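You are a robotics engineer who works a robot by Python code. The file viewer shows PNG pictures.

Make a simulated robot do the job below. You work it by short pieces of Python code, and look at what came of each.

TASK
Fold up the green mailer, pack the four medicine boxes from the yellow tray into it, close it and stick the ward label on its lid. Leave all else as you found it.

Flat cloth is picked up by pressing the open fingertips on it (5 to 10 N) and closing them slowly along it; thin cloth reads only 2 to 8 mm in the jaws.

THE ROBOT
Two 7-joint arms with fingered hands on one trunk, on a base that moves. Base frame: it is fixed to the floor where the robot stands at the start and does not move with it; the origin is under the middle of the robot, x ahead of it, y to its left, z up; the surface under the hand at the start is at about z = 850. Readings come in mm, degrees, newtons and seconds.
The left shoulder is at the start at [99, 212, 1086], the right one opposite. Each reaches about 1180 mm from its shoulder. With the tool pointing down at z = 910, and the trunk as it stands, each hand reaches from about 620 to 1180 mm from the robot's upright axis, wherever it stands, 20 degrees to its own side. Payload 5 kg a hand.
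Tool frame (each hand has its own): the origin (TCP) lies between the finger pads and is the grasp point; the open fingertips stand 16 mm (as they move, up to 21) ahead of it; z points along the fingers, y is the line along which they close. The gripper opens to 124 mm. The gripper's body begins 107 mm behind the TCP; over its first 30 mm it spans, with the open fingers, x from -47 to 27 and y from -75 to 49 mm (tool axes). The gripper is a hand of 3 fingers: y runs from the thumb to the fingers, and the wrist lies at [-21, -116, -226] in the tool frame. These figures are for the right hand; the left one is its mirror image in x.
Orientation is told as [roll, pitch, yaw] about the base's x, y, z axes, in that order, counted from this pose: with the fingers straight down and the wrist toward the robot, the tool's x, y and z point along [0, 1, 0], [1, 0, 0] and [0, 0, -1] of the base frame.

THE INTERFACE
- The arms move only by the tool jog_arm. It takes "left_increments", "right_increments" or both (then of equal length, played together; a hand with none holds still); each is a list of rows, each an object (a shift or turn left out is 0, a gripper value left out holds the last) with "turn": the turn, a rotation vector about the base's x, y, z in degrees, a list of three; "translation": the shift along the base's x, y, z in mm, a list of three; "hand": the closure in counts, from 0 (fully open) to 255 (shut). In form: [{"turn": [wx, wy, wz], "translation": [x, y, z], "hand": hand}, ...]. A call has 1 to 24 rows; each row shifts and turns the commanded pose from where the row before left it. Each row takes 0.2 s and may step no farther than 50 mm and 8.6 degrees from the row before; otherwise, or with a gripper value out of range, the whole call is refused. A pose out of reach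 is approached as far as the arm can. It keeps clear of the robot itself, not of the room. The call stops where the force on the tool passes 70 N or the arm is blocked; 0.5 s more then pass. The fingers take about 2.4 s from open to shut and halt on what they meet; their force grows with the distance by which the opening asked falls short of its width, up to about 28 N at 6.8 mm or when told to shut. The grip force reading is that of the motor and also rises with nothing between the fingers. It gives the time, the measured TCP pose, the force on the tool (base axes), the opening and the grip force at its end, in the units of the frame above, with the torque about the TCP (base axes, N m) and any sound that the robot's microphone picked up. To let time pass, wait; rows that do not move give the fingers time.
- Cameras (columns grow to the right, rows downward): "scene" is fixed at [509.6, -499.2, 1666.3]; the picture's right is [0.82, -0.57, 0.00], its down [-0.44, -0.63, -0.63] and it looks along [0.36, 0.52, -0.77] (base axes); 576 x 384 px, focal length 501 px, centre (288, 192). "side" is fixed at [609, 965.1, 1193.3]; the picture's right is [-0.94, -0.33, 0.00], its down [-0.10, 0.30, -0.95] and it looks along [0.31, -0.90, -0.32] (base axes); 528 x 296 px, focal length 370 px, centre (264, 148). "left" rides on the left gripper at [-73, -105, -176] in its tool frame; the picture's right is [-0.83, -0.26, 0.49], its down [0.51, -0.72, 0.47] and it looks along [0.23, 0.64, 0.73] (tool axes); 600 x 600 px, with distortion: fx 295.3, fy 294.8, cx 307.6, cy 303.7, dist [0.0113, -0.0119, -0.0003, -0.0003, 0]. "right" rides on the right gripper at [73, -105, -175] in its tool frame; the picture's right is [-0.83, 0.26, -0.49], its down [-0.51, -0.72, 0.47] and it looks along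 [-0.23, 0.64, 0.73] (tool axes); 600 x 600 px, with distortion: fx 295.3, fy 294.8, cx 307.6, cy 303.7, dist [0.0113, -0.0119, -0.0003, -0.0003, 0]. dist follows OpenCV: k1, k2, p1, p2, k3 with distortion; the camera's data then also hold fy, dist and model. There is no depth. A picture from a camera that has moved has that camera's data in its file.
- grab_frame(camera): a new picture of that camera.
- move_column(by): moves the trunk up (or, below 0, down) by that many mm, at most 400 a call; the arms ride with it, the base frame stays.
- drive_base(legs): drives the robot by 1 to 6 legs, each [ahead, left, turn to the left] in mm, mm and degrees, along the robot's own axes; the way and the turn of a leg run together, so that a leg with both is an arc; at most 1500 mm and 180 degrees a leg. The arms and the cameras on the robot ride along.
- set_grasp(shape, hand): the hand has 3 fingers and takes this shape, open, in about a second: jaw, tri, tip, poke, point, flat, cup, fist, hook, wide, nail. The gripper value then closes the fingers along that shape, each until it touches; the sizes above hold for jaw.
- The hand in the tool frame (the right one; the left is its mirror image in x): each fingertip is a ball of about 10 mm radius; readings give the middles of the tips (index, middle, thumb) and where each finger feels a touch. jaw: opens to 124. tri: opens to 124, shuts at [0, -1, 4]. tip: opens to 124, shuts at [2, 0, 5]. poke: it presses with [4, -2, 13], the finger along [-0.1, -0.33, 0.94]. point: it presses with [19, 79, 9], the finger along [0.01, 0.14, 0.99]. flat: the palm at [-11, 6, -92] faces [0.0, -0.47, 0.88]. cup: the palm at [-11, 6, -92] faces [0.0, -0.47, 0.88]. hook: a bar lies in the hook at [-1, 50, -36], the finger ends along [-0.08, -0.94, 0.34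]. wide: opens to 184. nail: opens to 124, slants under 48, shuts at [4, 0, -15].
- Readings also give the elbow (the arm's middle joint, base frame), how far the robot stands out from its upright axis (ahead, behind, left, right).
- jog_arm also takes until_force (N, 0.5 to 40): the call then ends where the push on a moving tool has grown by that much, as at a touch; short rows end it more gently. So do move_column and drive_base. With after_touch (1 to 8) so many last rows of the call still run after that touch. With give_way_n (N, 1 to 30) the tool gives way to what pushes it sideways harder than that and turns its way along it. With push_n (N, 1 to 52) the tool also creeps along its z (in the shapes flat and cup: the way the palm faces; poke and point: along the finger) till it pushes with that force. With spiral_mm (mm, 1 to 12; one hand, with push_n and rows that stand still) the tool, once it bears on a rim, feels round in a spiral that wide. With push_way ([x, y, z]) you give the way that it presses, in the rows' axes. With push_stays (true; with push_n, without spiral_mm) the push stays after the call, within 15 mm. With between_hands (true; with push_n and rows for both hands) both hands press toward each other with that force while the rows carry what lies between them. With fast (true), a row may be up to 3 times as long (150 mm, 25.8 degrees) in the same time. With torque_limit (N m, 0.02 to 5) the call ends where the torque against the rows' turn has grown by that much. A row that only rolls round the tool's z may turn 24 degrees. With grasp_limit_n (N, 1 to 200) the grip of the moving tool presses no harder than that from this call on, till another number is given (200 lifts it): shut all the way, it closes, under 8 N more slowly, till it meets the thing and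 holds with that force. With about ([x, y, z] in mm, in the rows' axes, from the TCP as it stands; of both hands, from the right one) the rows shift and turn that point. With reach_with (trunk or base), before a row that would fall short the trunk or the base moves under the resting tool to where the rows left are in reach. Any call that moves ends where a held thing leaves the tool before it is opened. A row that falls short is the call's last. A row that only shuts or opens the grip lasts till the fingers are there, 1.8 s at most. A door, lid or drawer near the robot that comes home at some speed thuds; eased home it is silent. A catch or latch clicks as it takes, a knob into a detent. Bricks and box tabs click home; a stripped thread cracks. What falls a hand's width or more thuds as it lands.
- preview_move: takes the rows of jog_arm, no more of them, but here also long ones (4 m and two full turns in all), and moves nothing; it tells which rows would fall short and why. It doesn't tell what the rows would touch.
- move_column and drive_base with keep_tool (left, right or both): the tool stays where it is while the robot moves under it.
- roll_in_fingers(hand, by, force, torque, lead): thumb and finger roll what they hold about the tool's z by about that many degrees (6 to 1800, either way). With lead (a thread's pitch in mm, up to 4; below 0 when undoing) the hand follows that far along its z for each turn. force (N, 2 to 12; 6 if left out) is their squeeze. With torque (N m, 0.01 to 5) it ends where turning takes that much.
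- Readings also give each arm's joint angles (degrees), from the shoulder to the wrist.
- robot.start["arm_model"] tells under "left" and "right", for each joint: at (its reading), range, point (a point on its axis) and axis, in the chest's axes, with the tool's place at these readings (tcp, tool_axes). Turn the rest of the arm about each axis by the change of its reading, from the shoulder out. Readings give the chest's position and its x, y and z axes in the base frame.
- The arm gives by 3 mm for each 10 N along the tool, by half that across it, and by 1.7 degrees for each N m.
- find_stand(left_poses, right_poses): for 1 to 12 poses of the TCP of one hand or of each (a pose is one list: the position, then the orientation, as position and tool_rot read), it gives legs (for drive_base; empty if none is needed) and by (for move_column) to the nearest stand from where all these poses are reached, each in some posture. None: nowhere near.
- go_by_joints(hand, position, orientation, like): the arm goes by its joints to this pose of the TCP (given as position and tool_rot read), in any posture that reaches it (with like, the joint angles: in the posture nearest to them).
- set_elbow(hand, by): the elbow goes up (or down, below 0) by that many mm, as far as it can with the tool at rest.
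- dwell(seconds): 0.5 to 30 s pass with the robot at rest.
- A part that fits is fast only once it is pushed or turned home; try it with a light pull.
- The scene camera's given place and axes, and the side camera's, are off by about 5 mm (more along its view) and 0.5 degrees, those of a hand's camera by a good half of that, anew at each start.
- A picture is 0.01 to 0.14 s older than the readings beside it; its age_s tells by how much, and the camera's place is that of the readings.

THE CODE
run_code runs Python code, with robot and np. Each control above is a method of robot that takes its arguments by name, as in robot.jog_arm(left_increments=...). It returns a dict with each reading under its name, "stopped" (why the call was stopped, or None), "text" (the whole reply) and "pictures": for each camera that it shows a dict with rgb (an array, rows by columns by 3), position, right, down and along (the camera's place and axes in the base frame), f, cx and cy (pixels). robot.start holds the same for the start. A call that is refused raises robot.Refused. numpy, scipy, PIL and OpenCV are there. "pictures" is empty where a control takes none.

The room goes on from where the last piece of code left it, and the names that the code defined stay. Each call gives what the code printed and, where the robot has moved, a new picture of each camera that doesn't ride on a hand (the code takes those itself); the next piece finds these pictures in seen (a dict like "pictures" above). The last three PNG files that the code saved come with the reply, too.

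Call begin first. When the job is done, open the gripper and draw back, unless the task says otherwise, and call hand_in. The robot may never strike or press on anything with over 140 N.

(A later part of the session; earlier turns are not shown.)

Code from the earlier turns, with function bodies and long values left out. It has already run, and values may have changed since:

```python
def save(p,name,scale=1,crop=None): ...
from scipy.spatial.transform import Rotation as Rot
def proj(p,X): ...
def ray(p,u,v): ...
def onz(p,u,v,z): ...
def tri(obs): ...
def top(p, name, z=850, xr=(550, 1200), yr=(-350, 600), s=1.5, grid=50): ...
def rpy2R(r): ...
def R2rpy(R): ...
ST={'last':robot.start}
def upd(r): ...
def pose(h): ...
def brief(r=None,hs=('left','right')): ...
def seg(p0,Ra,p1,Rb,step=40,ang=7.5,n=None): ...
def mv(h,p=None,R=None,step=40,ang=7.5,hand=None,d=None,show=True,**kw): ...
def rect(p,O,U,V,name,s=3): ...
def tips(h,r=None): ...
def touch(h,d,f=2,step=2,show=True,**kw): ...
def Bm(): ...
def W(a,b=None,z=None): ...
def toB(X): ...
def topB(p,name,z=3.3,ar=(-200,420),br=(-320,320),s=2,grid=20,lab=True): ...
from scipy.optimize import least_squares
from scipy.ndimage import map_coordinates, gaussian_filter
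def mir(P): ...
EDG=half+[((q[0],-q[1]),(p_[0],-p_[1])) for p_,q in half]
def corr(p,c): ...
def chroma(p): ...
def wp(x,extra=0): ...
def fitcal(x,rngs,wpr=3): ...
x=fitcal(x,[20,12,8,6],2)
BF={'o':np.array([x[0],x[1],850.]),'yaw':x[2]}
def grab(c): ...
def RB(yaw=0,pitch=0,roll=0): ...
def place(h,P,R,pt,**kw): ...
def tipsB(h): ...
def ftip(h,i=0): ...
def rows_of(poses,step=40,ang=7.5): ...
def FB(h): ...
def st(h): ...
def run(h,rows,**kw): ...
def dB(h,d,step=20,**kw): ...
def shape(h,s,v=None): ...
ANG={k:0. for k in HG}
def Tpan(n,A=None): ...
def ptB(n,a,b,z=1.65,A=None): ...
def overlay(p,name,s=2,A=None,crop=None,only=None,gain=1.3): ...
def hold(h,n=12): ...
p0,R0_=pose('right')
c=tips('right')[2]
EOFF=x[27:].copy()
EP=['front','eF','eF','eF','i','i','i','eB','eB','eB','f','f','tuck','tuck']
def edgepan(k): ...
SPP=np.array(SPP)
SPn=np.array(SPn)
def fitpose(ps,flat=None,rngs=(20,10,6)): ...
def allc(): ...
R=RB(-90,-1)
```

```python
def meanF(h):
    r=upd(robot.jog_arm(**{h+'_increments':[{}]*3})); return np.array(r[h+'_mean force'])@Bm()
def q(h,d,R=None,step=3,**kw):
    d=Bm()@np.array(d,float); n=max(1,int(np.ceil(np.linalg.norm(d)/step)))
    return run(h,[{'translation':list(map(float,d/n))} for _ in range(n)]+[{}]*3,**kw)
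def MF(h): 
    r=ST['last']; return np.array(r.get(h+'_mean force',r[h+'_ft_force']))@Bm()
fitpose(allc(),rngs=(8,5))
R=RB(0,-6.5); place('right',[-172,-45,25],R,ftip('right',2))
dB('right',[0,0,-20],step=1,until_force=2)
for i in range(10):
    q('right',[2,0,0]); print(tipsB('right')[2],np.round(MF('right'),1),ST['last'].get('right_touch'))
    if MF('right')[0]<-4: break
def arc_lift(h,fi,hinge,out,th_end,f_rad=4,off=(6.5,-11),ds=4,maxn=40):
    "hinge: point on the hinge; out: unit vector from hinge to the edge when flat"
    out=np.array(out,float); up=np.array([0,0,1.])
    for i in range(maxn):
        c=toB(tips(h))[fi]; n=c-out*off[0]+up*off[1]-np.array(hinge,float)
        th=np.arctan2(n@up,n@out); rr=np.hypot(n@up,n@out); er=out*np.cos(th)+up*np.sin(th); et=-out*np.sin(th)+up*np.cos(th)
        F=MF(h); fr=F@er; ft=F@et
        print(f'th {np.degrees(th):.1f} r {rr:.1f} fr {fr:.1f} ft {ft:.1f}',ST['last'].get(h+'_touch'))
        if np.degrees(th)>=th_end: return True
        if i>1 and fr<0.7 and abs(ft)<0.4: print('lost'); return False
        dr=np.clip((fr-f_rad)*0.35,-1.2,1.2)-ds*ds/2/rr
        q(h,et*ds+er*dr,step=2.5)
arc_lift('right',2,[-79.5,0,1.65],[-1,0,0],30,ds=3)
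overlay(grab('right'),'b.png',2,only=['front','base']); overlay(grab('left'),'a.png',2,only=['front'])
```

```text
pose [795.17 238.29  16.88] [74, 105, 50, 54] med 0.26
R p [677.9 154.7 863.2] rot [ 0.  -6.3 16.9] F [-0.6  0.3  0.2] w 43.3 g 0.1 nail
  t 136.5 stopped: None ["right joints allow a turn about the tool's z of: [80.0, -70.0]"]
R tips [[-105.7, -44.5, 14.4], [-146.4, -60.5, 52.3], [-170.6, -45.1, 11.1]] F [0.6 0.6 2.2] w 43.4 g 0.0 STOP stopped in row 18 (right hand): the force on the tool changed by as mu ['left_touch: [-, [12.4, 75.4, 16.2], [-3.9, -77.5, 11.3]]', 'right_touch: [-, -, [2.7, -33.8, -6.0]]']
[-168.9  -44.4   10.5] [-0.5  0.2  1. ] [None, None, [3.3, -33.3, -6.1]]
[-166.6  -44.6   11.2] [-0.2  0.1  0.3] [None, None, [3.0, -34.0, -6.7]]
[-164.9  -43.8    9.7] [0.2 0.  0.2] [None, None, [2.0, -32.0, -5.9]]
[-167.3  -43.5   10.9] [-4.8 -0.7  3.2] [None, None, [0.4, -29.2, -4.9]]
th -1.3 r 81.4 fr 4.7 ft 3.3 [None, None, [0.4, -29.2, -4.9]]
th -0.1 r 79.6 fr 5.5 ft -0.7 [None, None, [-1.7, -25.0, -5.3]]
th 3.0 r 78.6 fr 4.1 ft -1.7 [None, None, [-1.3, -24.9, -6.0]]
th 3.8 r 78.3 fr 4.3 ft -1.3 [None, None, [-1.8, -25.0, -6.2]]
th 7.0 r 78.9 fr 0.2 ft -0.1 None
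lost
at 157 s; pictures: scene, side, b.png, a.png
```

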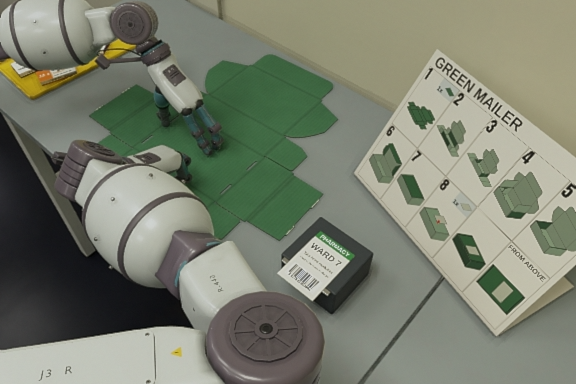

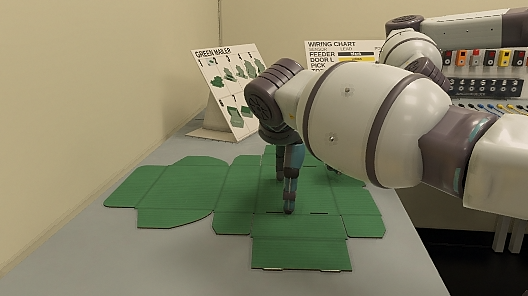

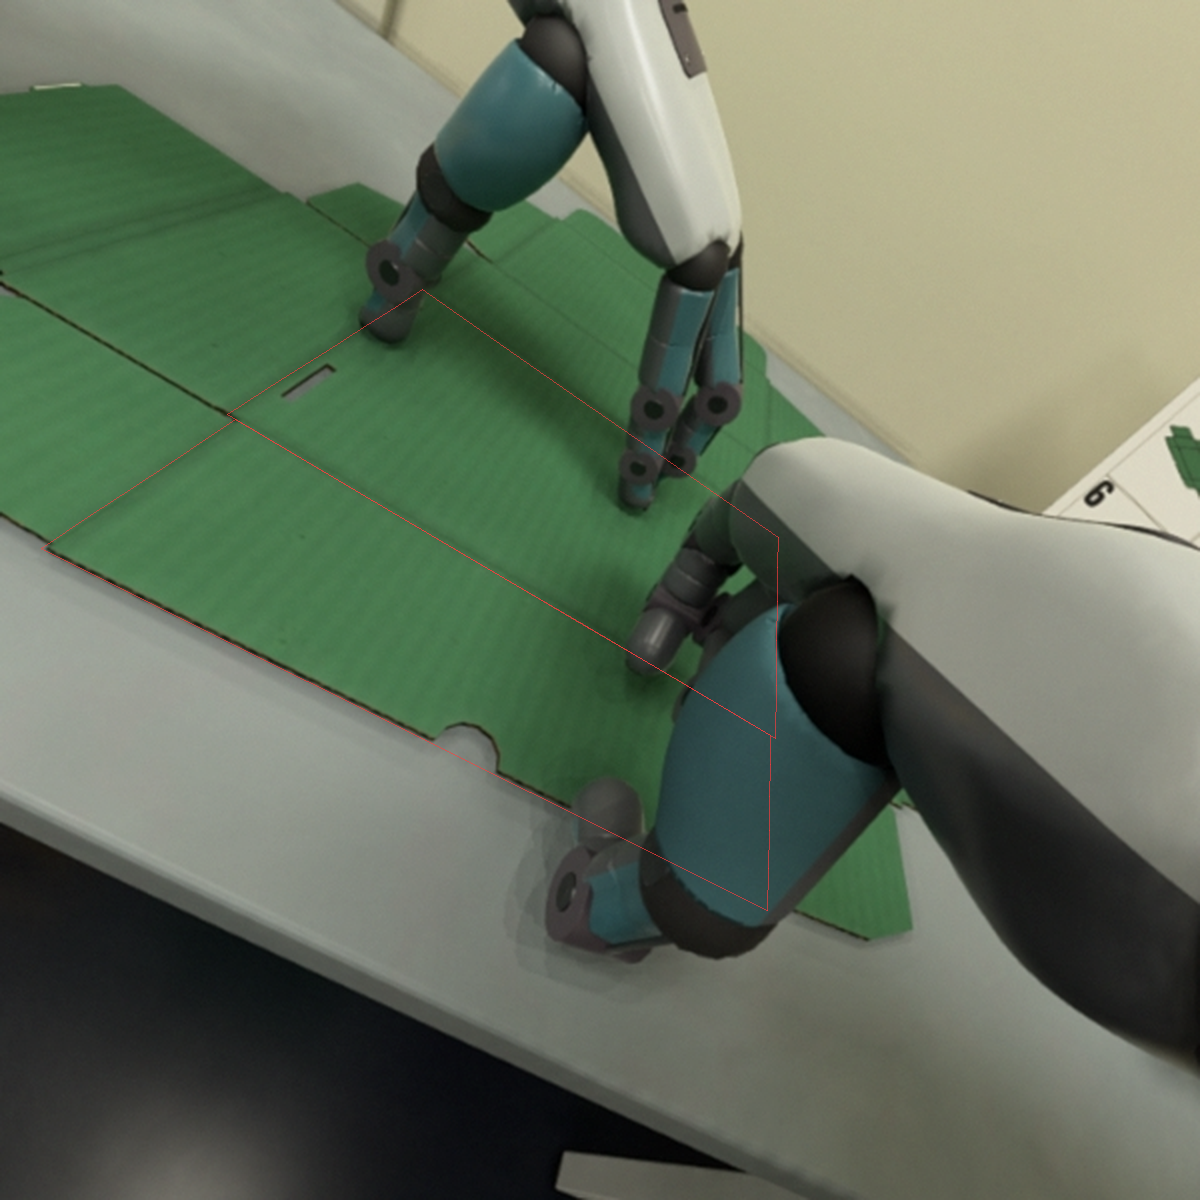

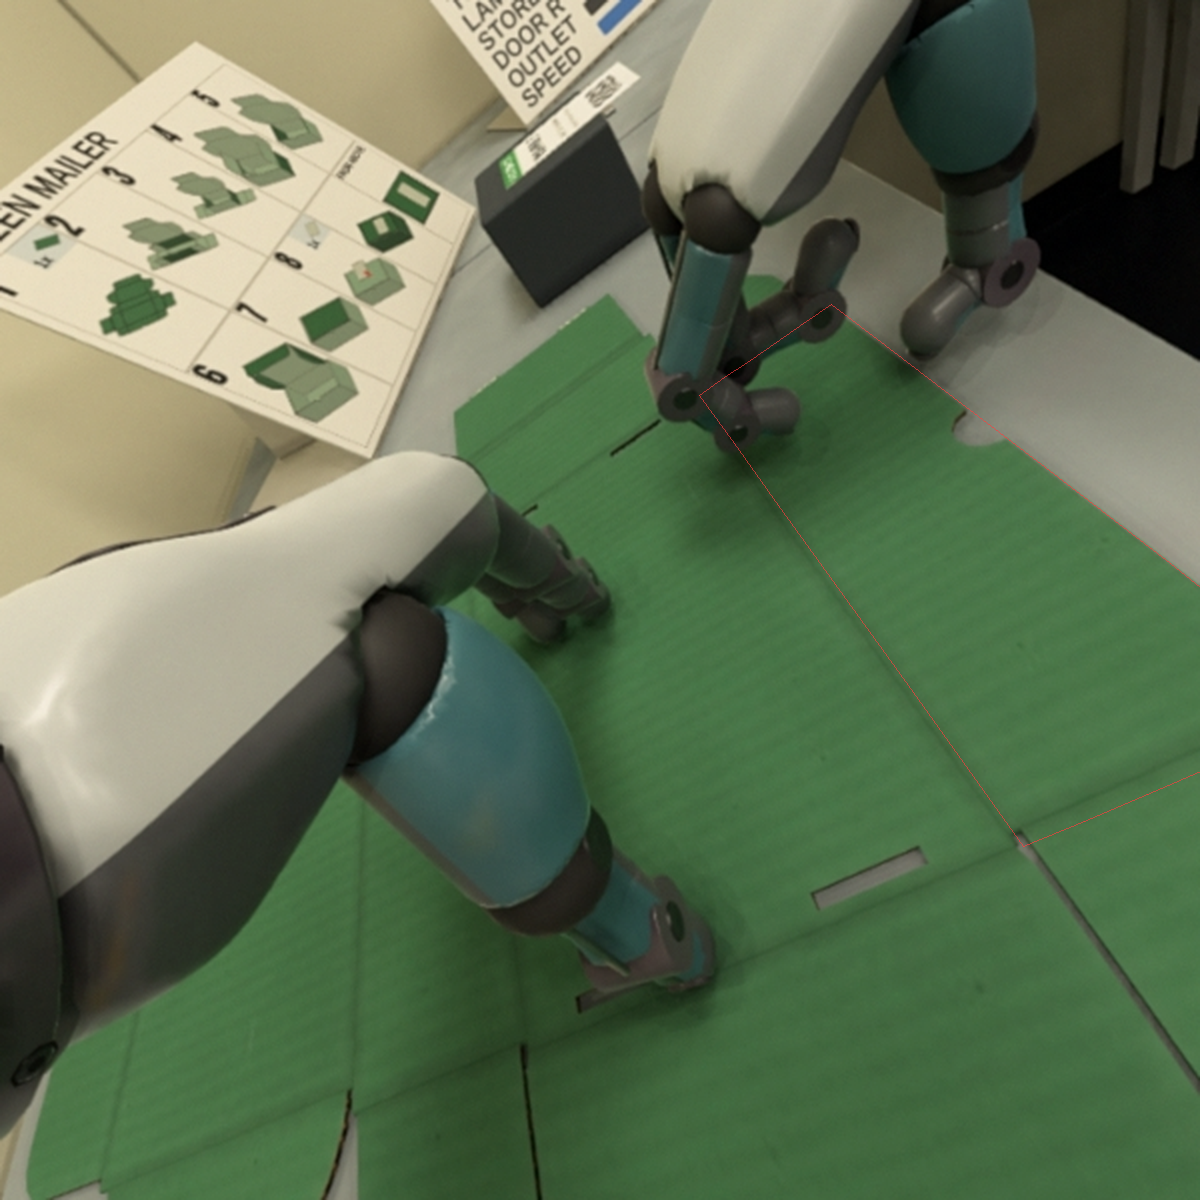

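```python
dB('right',[-14,0,6])
shape('right','nail',151); print(ST['last']['right_fingertips'],ST['last']['right_width'])
R=RB(0,-7); place('right',[-172,-45,22],R,ftip('right',2))
dB('right',[0,0,-16],step=1,until_force=3)
q('right',[0,0,-1]); print(tipsB('right')[2],np.round(MF('right'),1),ST['last'].get('right_touch'))
for i in range(10):
    q('right',[2,0,0]); print(tipsB('right')[2],np.round(MF('right'),1),ST['last'].get('right_touch'))
    if MF('right')[0]<-7: break
overlay(grab('left'),'a.png',5,only=[],crop=(380,100,560,260))
```

```text
R tips [[-113.1, -45.2, 34.3], [-154.0, -61.2, 72.0], [-178.1, -44.2, 29.5]] F [-0.1  0.1 -0.3] w 43.2 g 0.0  ['left_touch: [-, [10.7, 75.1, 15.3], [-6.4, -76.1, 11.2]]']
[[3.0, 34.1, -12.2], [-13.1, -4.1, -56.1], [2.7, -36.0, -14.2]] 50.4
R p [680.8 153.  860.5] rot [ 0.  -7.  16.8] F [ 0.2 -0.3  0. ] w 50.7 g 0.1 nail
  t 161.8 stopped: None ["right joints allow a turn about the tool's z of: [80.0, -70.0]"]
R tips [[-102.2, -44.5, 18.2], [-145.5, -60.6, 57.1], [-172.3, -44.6, 11.7]] F [-0.3 -0.   0.7] w 51.0 g 0.2 STOP stopped in row 13 (right hand): the force on the tool changed by as mu ['left_touch: [-, [11.5, 74.8, 16.3], [-6.0, -76.3, 11.3]]', 'right_touch: [-, -, [3.6, -37.9, -4.3]]']
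[-172.3  -45.3   11.2] [-0.7  0.6  2.2] [None, None, [2.2, -35.2, -4.8]]
[-170.2  -43.4    9.8] [-1.1 -0.2  2.8] [None, None, [1.6, -34.2, -3.7]]
[-168.3  -43.5    9.4] [-0.3 -0.1  3.4] [None, None, [1.1, -34.7, -2.7]]
[-166.8  -46.2   12. ] [-0.9 -0.2  2.9] [None, None, [-0.7, -31.9, -3.5]]
[-164.6  -48.1   12.1] [-0.9  0.2  3.1] [None, None, [1.2, -33.4, -2.7]]
[-165.1  -45.1   11.1] [-3.3  0.3  4.3] [None, None, [-0.6, -31.6, -4.4]]
[-162.9  -45.    11.4] [-6.9  0.6  4.2] [None, None, [1.2, -31.4, -3.8]]
[-161.3  -46.2   10. ] [-8.6 -1.5  3.5] [None, None, [1.1, -31.5, -4.8]]
at 179 s; pictures: scene, side, a.png
```

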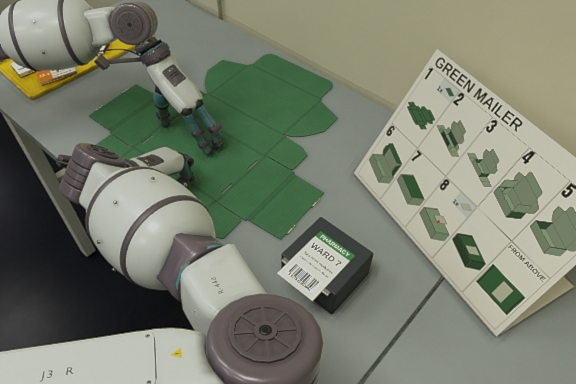

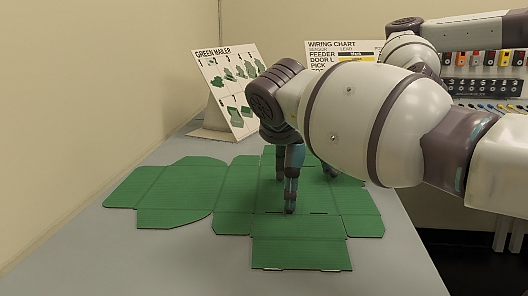

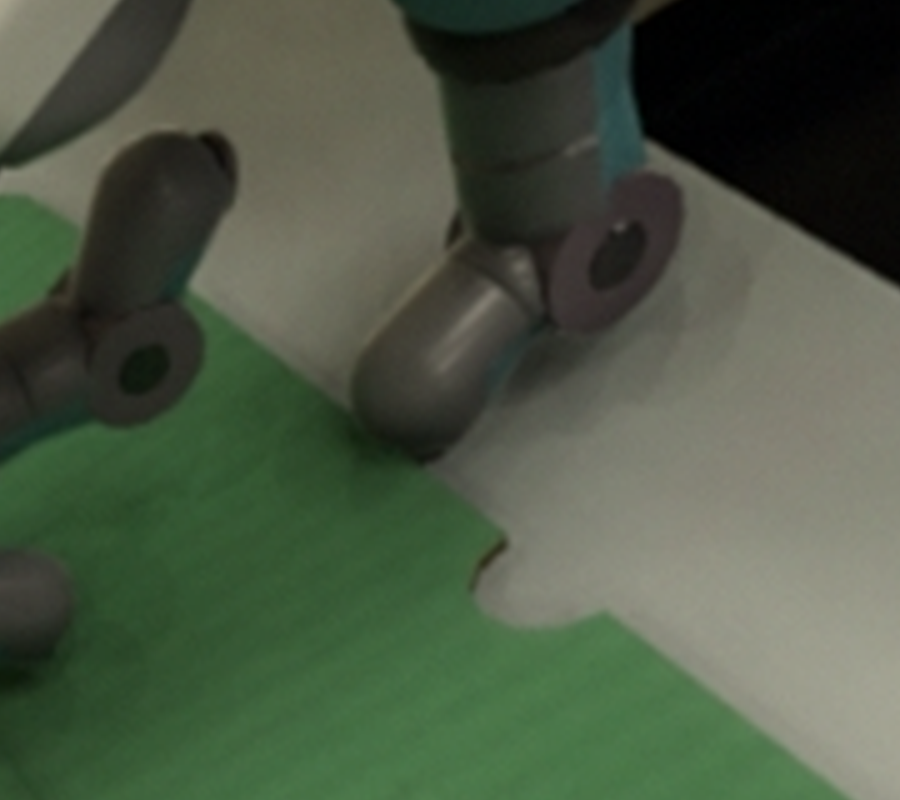

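```python
fitpose(allc(),rngs=(10,5))
arc_lift('right',2,[-79.5,0,1.65],[-1,0,0],30,ds=3,f_rad=7.5,off=(5,-11))
overlay(grab('left'),'a.png',5,only=[],crop=(380,100,560,260)); overlay(grab('right'),'b.png',2,only=['front','base'])
```

```text
pose [797.97 237.82  17.62] [66, 107, 30, 52] med 0.17
th -1.9 r 80.0 fr 8.5 ft 3.8 [None, None, [1.1, -31.5, -4.8]]
th 0.1 r 79.1 fr 6.9 ft -0.3 [None, None, [5.3, -29.9, -5.1]]
th 1.3 r 79.7 fr 6.3 ft -0.8 [None, None, [3.6, -29.8, -4.9]]
th 4.1 r 78.0 fr 5.5 ft -1.7 [None, None, [1.1, -29.8, -4.1]]
th 5.7 r 77.8 fr 5.5 ft -1.9 [None, None, [2.9, -30.1, -4.6]]
th 8.5 r 78.2 fr 6.2 ft -2.5 [None, None, [2.0, -30.1, -4.5]]
th 10.1 r 75.9 fr 5.3 ft -2.8 [None, None, [0.7, -29.6, -4.3]]
th 11.8 r 75.5 fr 6.6 ft -2.9 [None, None, [0.4, -29.9, -3.5]]
th 14.3 r 75.3 fr 6.1 ft -3.5 [None, None, [1.2, -30.4, -4.1]]
th 16.0 r 75.1 fr 7.5 ft -3.5 [None, None, [-0.4, -29.3, -4.2]]
th 19.1 r 75.2 fr 6.8 ft -2.9 [None, None, [0.8, -29.4, -3.7]]
th 21.3 r 73.0 fr 6.3 ft -3.8 [None, None, [-0.9, -29.1, -3.9]]
th 24.2 r 73.3 fr 6.6 ft -3.5 [None, None, [0.3, -28.7, -4.5]]
th 27.8 r 73.9 fr 5.3 ft -4.1 [None, None, [-1.6, -27.5, -4.9]]
th 29.5 r 75.4 fr 7.3 ft -3.6 [None, None, [0.0, -29.1, -4.5]]
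th 29.9 r 71.6 fr 5.7 ft -3.2 [None, None, [1.5, -29.2, -5.4]]
th 33.0 r 72.4 fr 5.7 ft -3.1 [None, None, [1.2, -27.9, -6.1]]
at 214 s; pictures: scene, side, a.png, b.png
```

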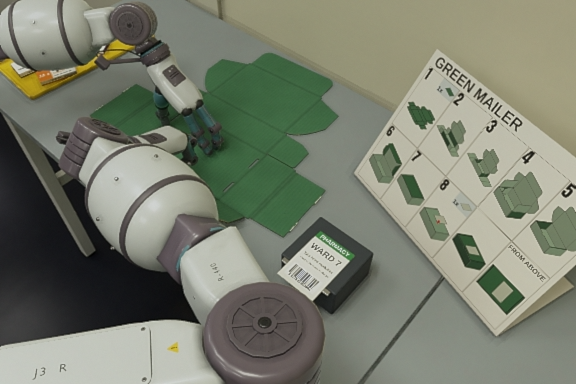

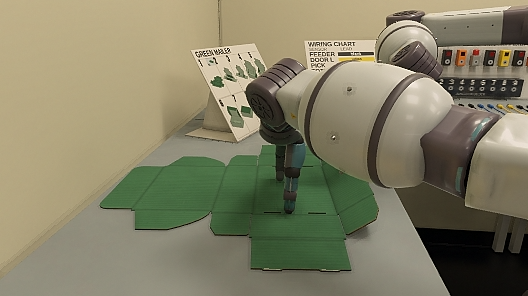

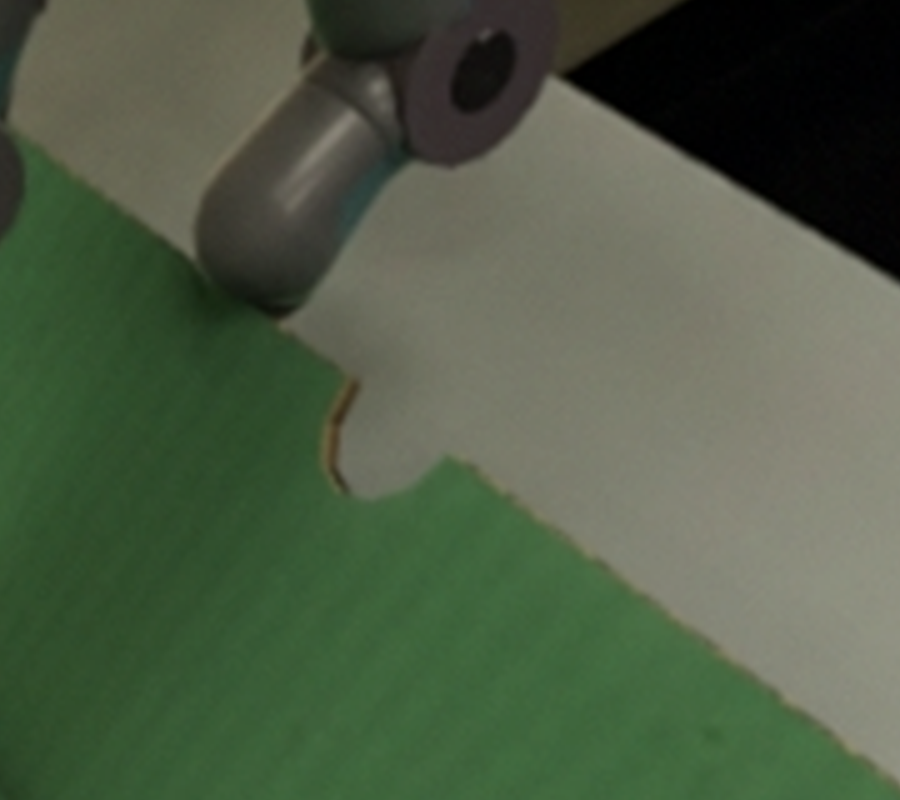

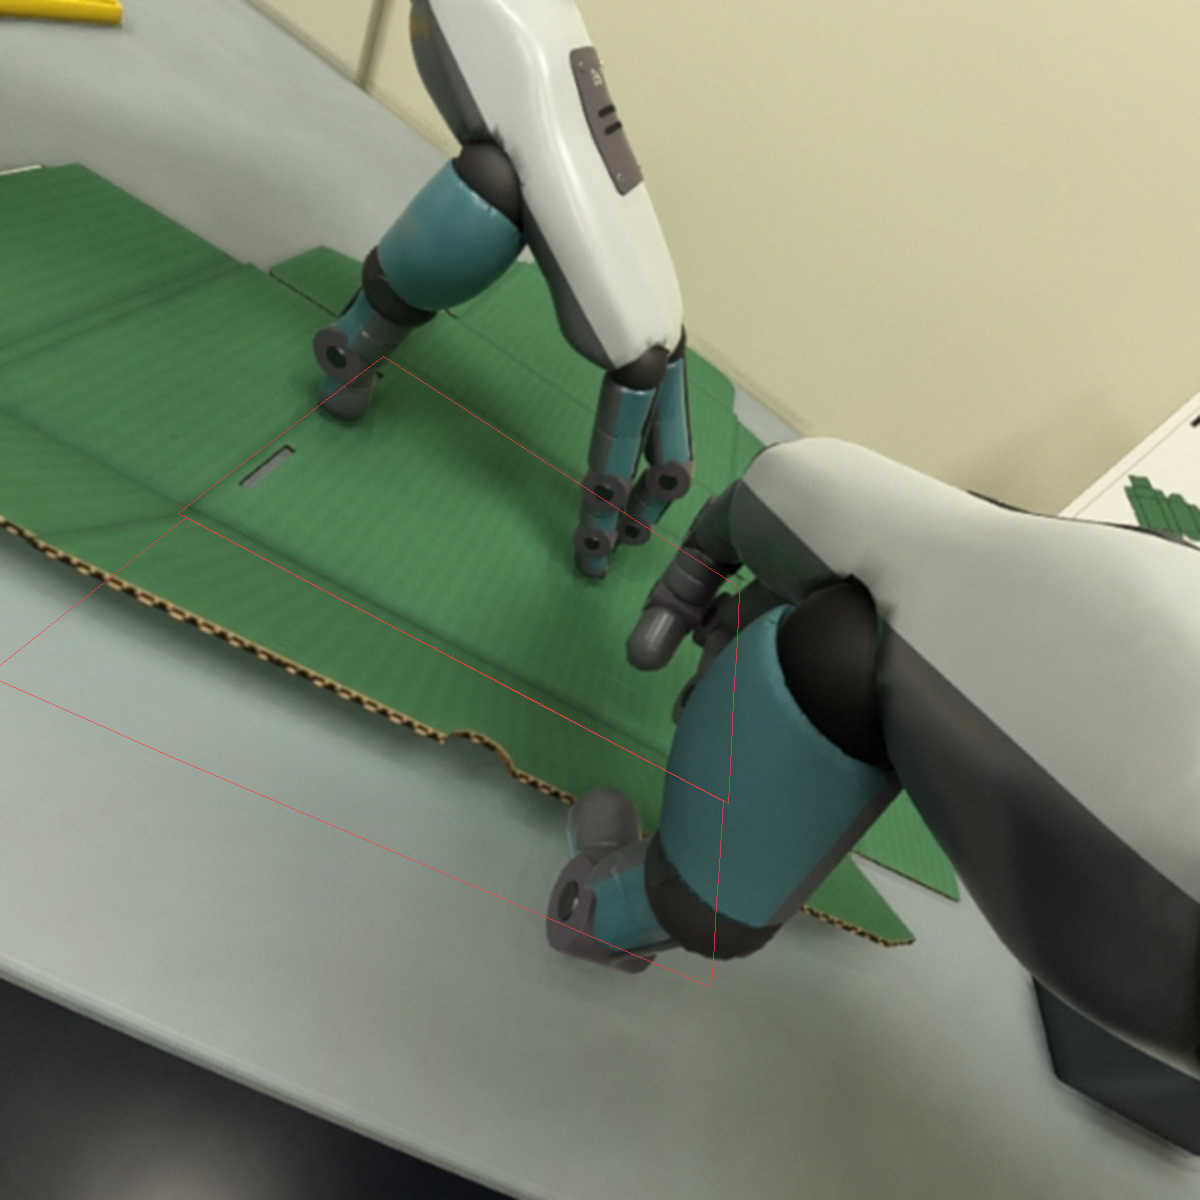

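```python
fitpose(allc(),flat=['iL','iR','eBL','eBR','fL','fR','tuck'],rngs=(12,6))
arc_lift('right',2,[-79.5,0,1.65],[-1,0,0],55,ds=6,f_rad=4,off=(5,-11))
dB('right',[-25,0,15],step=8)
fitpose(allc(),flat=['iL','iR','eBL','eBR','fL','fR','tuck'],rngs=(12,6))
ANG['front']=40
overlay(grab('side'),'a.png',3); overlay(grab('right'),'b.png',2,only=['front','base'])
```

```text
pose [802.05 239.54  18.18] [81, 83, 7, 29] med 0.1
th 31.1 r 76.4 fr 5.8 ft -2.9 [None, None, [1.2, -27.9, -6.1]]
th 36.9 r 77.2 fr 4.5 ft -2.9 [None, None, [0.0, -27.7, -5.6]]
th 41.3 r 76.8 fr 3.0 ft -3.6 [None, None, [-1.4, -28.0, -3.7]]
th 46.4 r 77.2 fr 2.5 ft -2.8 [None, None, [-1.2, -27.5, -3.5]]
th 49.4 r 75.8 fr 2.6 ft -3.3 [None, None, [-2.0, -29.3, -4.1]]
th 56.0 r 77.5 fr 2.5 ft -3.3 [None, None, [-1.4, -27.8, -4.6]]
R tips [[-82.3, -42.7, 97.1], [-126.1, -57.7, 135.8], [-152.4, -40.5, 90.3]] F [ 0.1 -0.3  0. ] w 50.5 g 0.1  ['left_touch: [-, [12.8, 76.0, 15.7], [-5.6, -77.4, 12.2]]']
pose [801.96 239.49  18.17] [77, 85, 12, 27] med 0.13
at 235 s; pictures: scene, side, a.png, b.png
```

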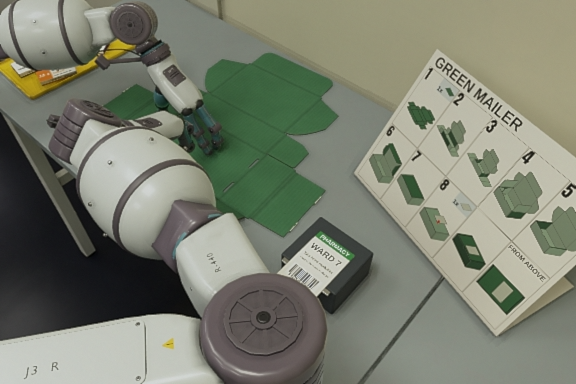

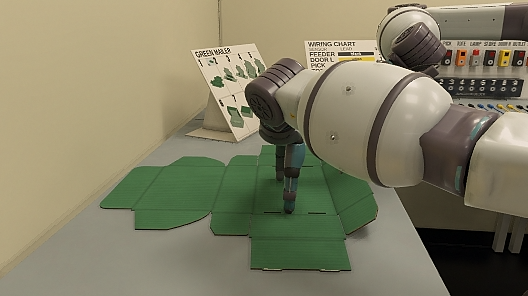

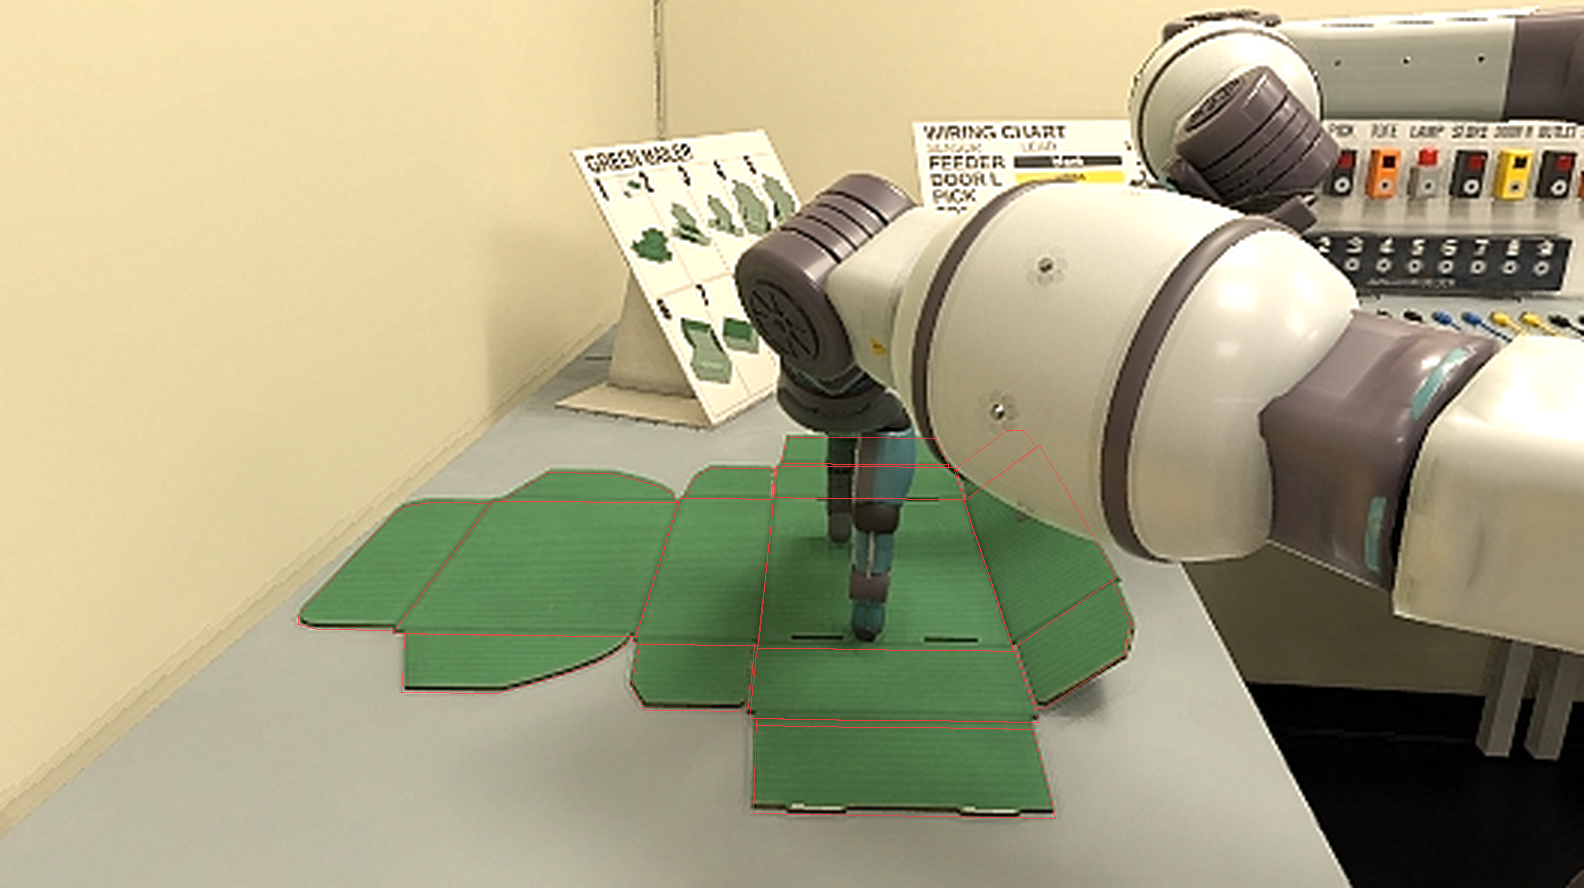

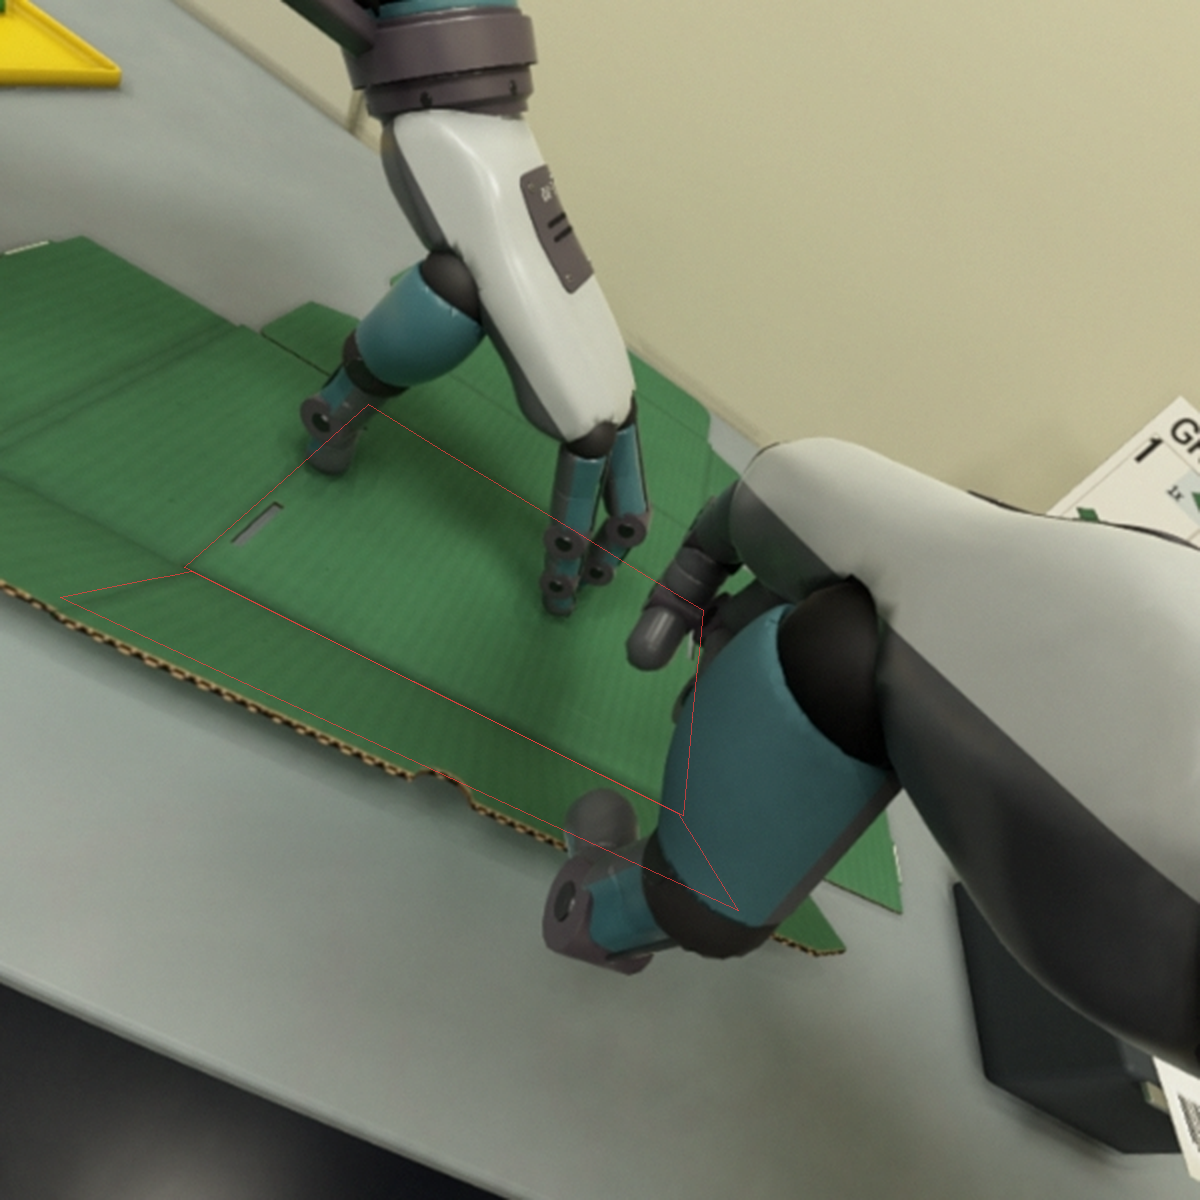

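```python
ANG['front']=35
r=dB('right',[-40,-150,70],step=30)
def drag(h,o_new,yaw_new,n=12,push=8):
    p0,R0_=pose(h); o=BF['o'].copy(); poses=[]
    for f in np.linspace(0,1,n+1):
        Rz=Rot.from_euler('z',f*(yaw_new-BF['yaw']),degrees=True).as_matrix()
        poses.append((o+f*(np.array([*o_new,850.])-o)+Rz@(p0-o),Rz@R0_))
    r=run(h,rows_of(poses),push_n=push,push_stays=True)
    BF['o']=np.array([*o_new,850.]);BF['yaw']=yaw_new; st(h)
tgt=W(-80,15,0)[:2]; print(tgt)
drag('left',tgt,14.5,n=16)
fitpose(allc(),flat=['iL','iR','eBL','eBR','fL','fR','tuck'],rngs=(25,12,6))
st('left')
overlay(grab('scene'),'a.png',2.5)
```

```text
R tips [[-121.7, -192.3, 166.1], [-165.4, -207.5, 204.9], [-191.8, -190.3, 159.5]] F [-0.3 -0.3  0. ] w 50.5 g 0.1  ['left_touch: [-, [13.8, 75.0, 16.4], [-7.2, -76.7, 12.2]]']
[721.27583567 228.79714053]
L tips [[0.6, -22.8, 14.4], [24.5, -27.1, 14.7], [9.9, 111.6, 13.3]] F [ 2.7 -1.3  8.2] w 112.1 g 0.0  ['left_touch: [-, [10.7, 74.9, 15.5], [-5.2, -74.7, 13.4]]']
pose [734.48 218.49  17.29] [7, 7, 8, 5] med 0.43
L tips [[-10.0, -9.0, 14.4], [13.7, -14.5, 14.7], [5.8, 124.8, 13.3]] F [ 2.6 -1.4  8.2] w 112.1 g 0.0  ['left_touch: [-, [10.7, 74.9, 15.5], [-5.2, -74.7, 13.4]]']
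at 248 s; pictures: scene, side, a.png
```

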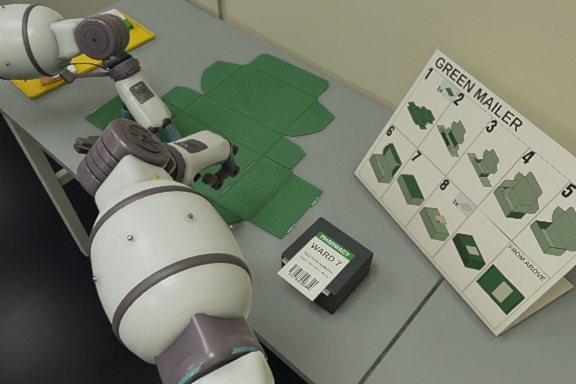

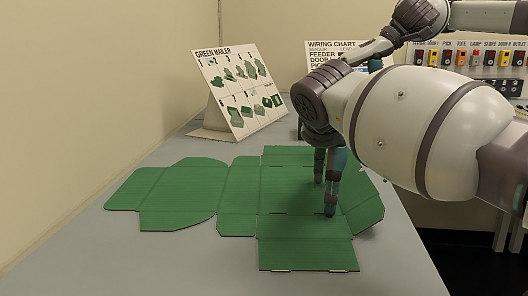

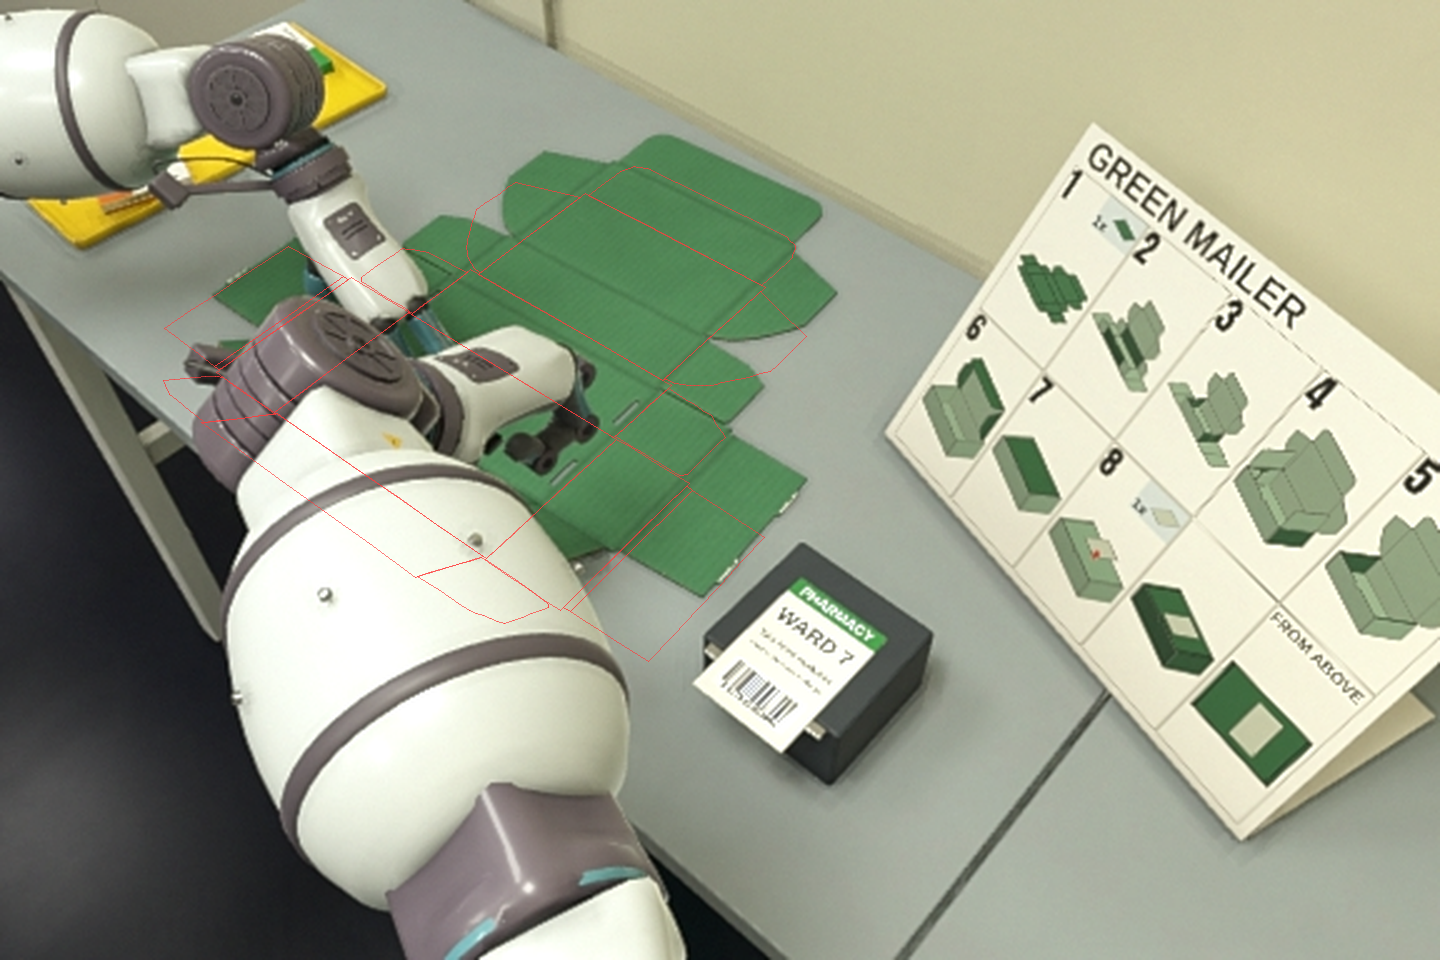

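```python
dB('left',[20,0,60])
BF={'o':np.array([796,240,850.]),'yaw':18}
FL=['iL','iR','eBL','eBR','fL','fR','tuck']
fitpose(allc(),flat=FL,rngs=(25,12,6))
shape('left','wide',0); print(ST['last']['left_fingertips'])
f=np.array(ST['last']['left_fingertips']); 
pit=np.degrees(np.arctan2((f[0,2]+f[1,2])/2-f[2,2],(f[0,1]+f[1,1])/2-f[2,1])); print(pit)
R=RB(-90,-pit); c=(f[0]+f[1])/4+f[2]/2
place('left',[20,0,45],R,c); place('left',[20,0,24],R,c)
dB('left',[0,0,-18],step=1.5,until_force=4)
hold('left',8)
overlay(grab('right'),'a.png',2,only=[])
```

```text
L tips [[10.7, -8.8, 68.7], [33.3, -13.7, 68.0], [26.5, 130.9, 68.6]] F [-0.6 -0.  -0.2] w 115.6 g 0.1  []
pose [792.89 238.75  18.85] [94, 84, 23, 51] med 0.12
[[-8.1, 101.9, -18.9], [15.7, 101.5, -18.7], [-0.7, -103.0, -19.8]]
0.2798989923237157
L p [810.5 243.8 875.9] rot [ -0.5   0.  -71.4] F [ 1.3  0.2 -0.4] w 183.2 g 0.1 wide
  t 257.2 stopped: None ["left joints allow a turn about the tool's z of: [130.0, -200.0]"]
L p [810.9 245.  855.6] rot [  0.6  -0.5 -70.8] F [-0.1  0.6 -0.5] w 183.2 g 0.0 wide
  t 257.8 stopped: None ["left joints allow a turn about the tool's z of: [130.0, -200.0]"]
L tips [[9.5, -101.3, 14.5], [32.7, -101.1, 14.2], [16.0, 103.7, 13.3]] F [0.3 0.1 1.7] w 183.6 g 0.0 STOP stopped in row 11 (left hand): the force on the tool changed by as muc ['left_touch: [-, -, [-0.3, -103.1, -10.6]]']
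L tips [[9.9, -101.2, 14.4], [32.5, -101.3, 14.0], [16.3, 103.7, 12.5]] F [-0.1  1.4  9.8] w 183.1 g 0.0  ['left_touch: [-, [10.2, 106.5, -7.8], [-0.1, -103.2, -11.1]]']
at 263 s; pictures: scene, side, a.png
```

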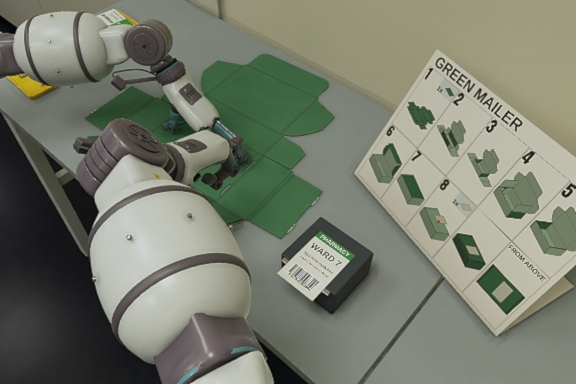

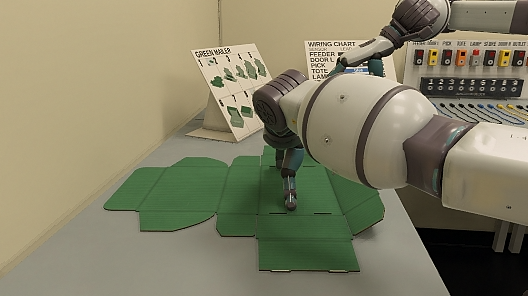

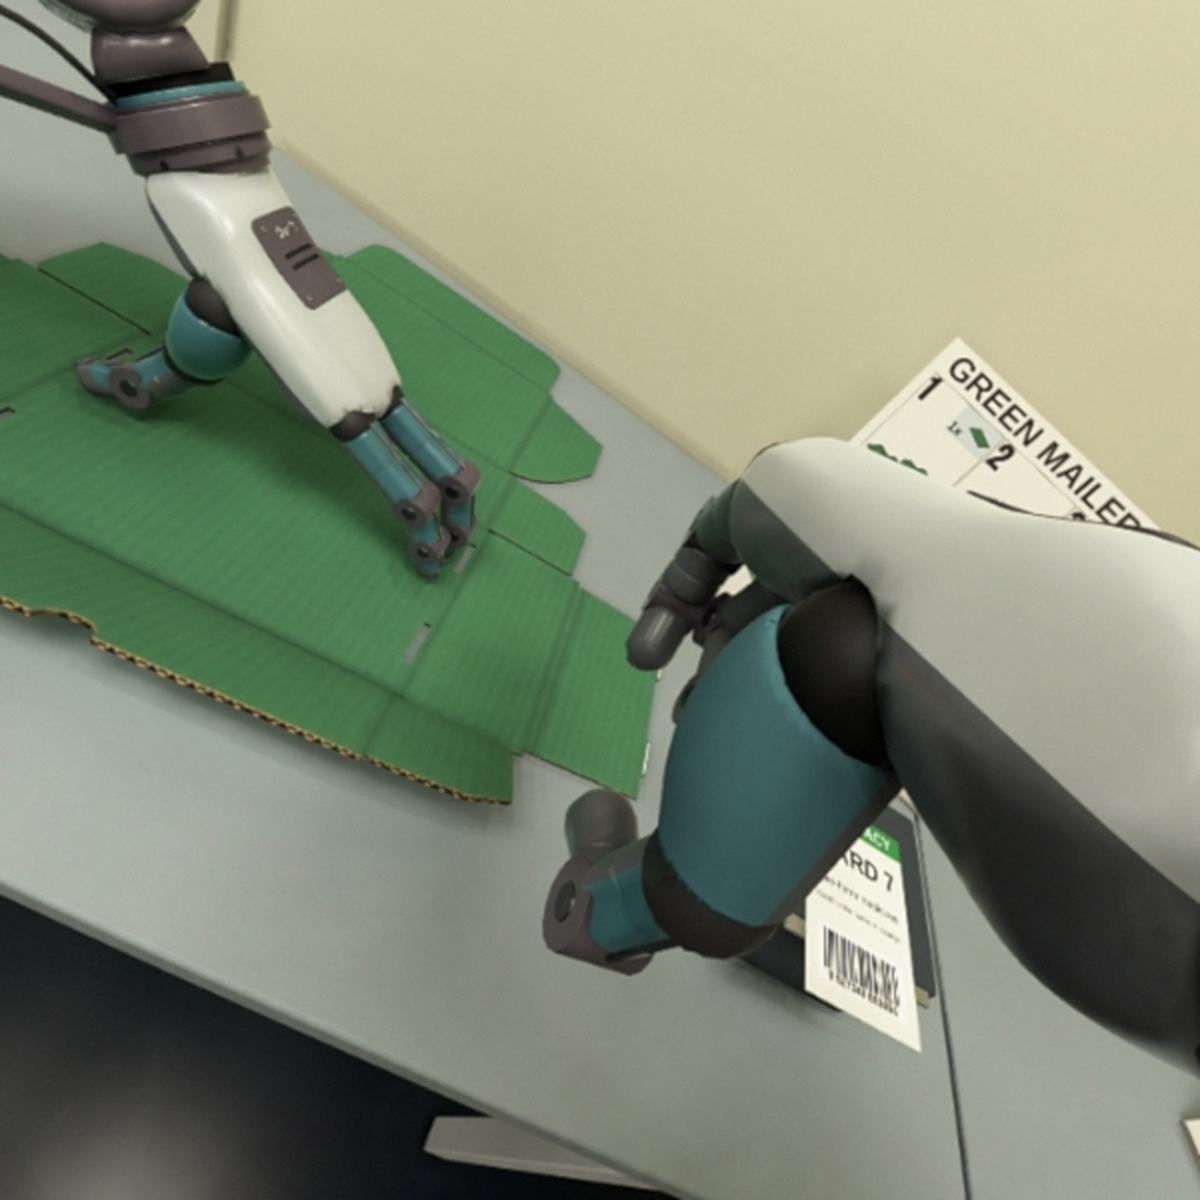

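```python
o0=dict(BF)
drag('left',W(-25,4,0)[:2],BF['yaw']-2,n=10,push=8)
fitpose(allc(),flat=FL,rngs=(25,12,6)); st('left')
overlay(grab('side'),'a.png',2.5)
```

```text
L tips [[9.9, -101.3, 14.0], [34.1, -100.3, 14.9], [15.7, 103.7, 12.1]] F [3.8 0.2 7.3] w 183.5 g 0.1  ['left_touch: [-, [9.6, 105.5, -8.4], [-0.2, -103.9, -11.0]]']
pose [786.94 237.38  18.99] [98, 86, 16, 49] med 0.12
L tips [[-12.8, -98.2, 14.0], [11.4, -98.1, 14.9], [0.6, 106.4, 12.1]] F [3.8 0.1 7.3] w 183.5 g 0.1  ['left_touch: [-, [9.6, 105.5, -8.4], [-0.2, -103.9, -11.0]]']
at 265 s; pictures: scene, side, a.png
```

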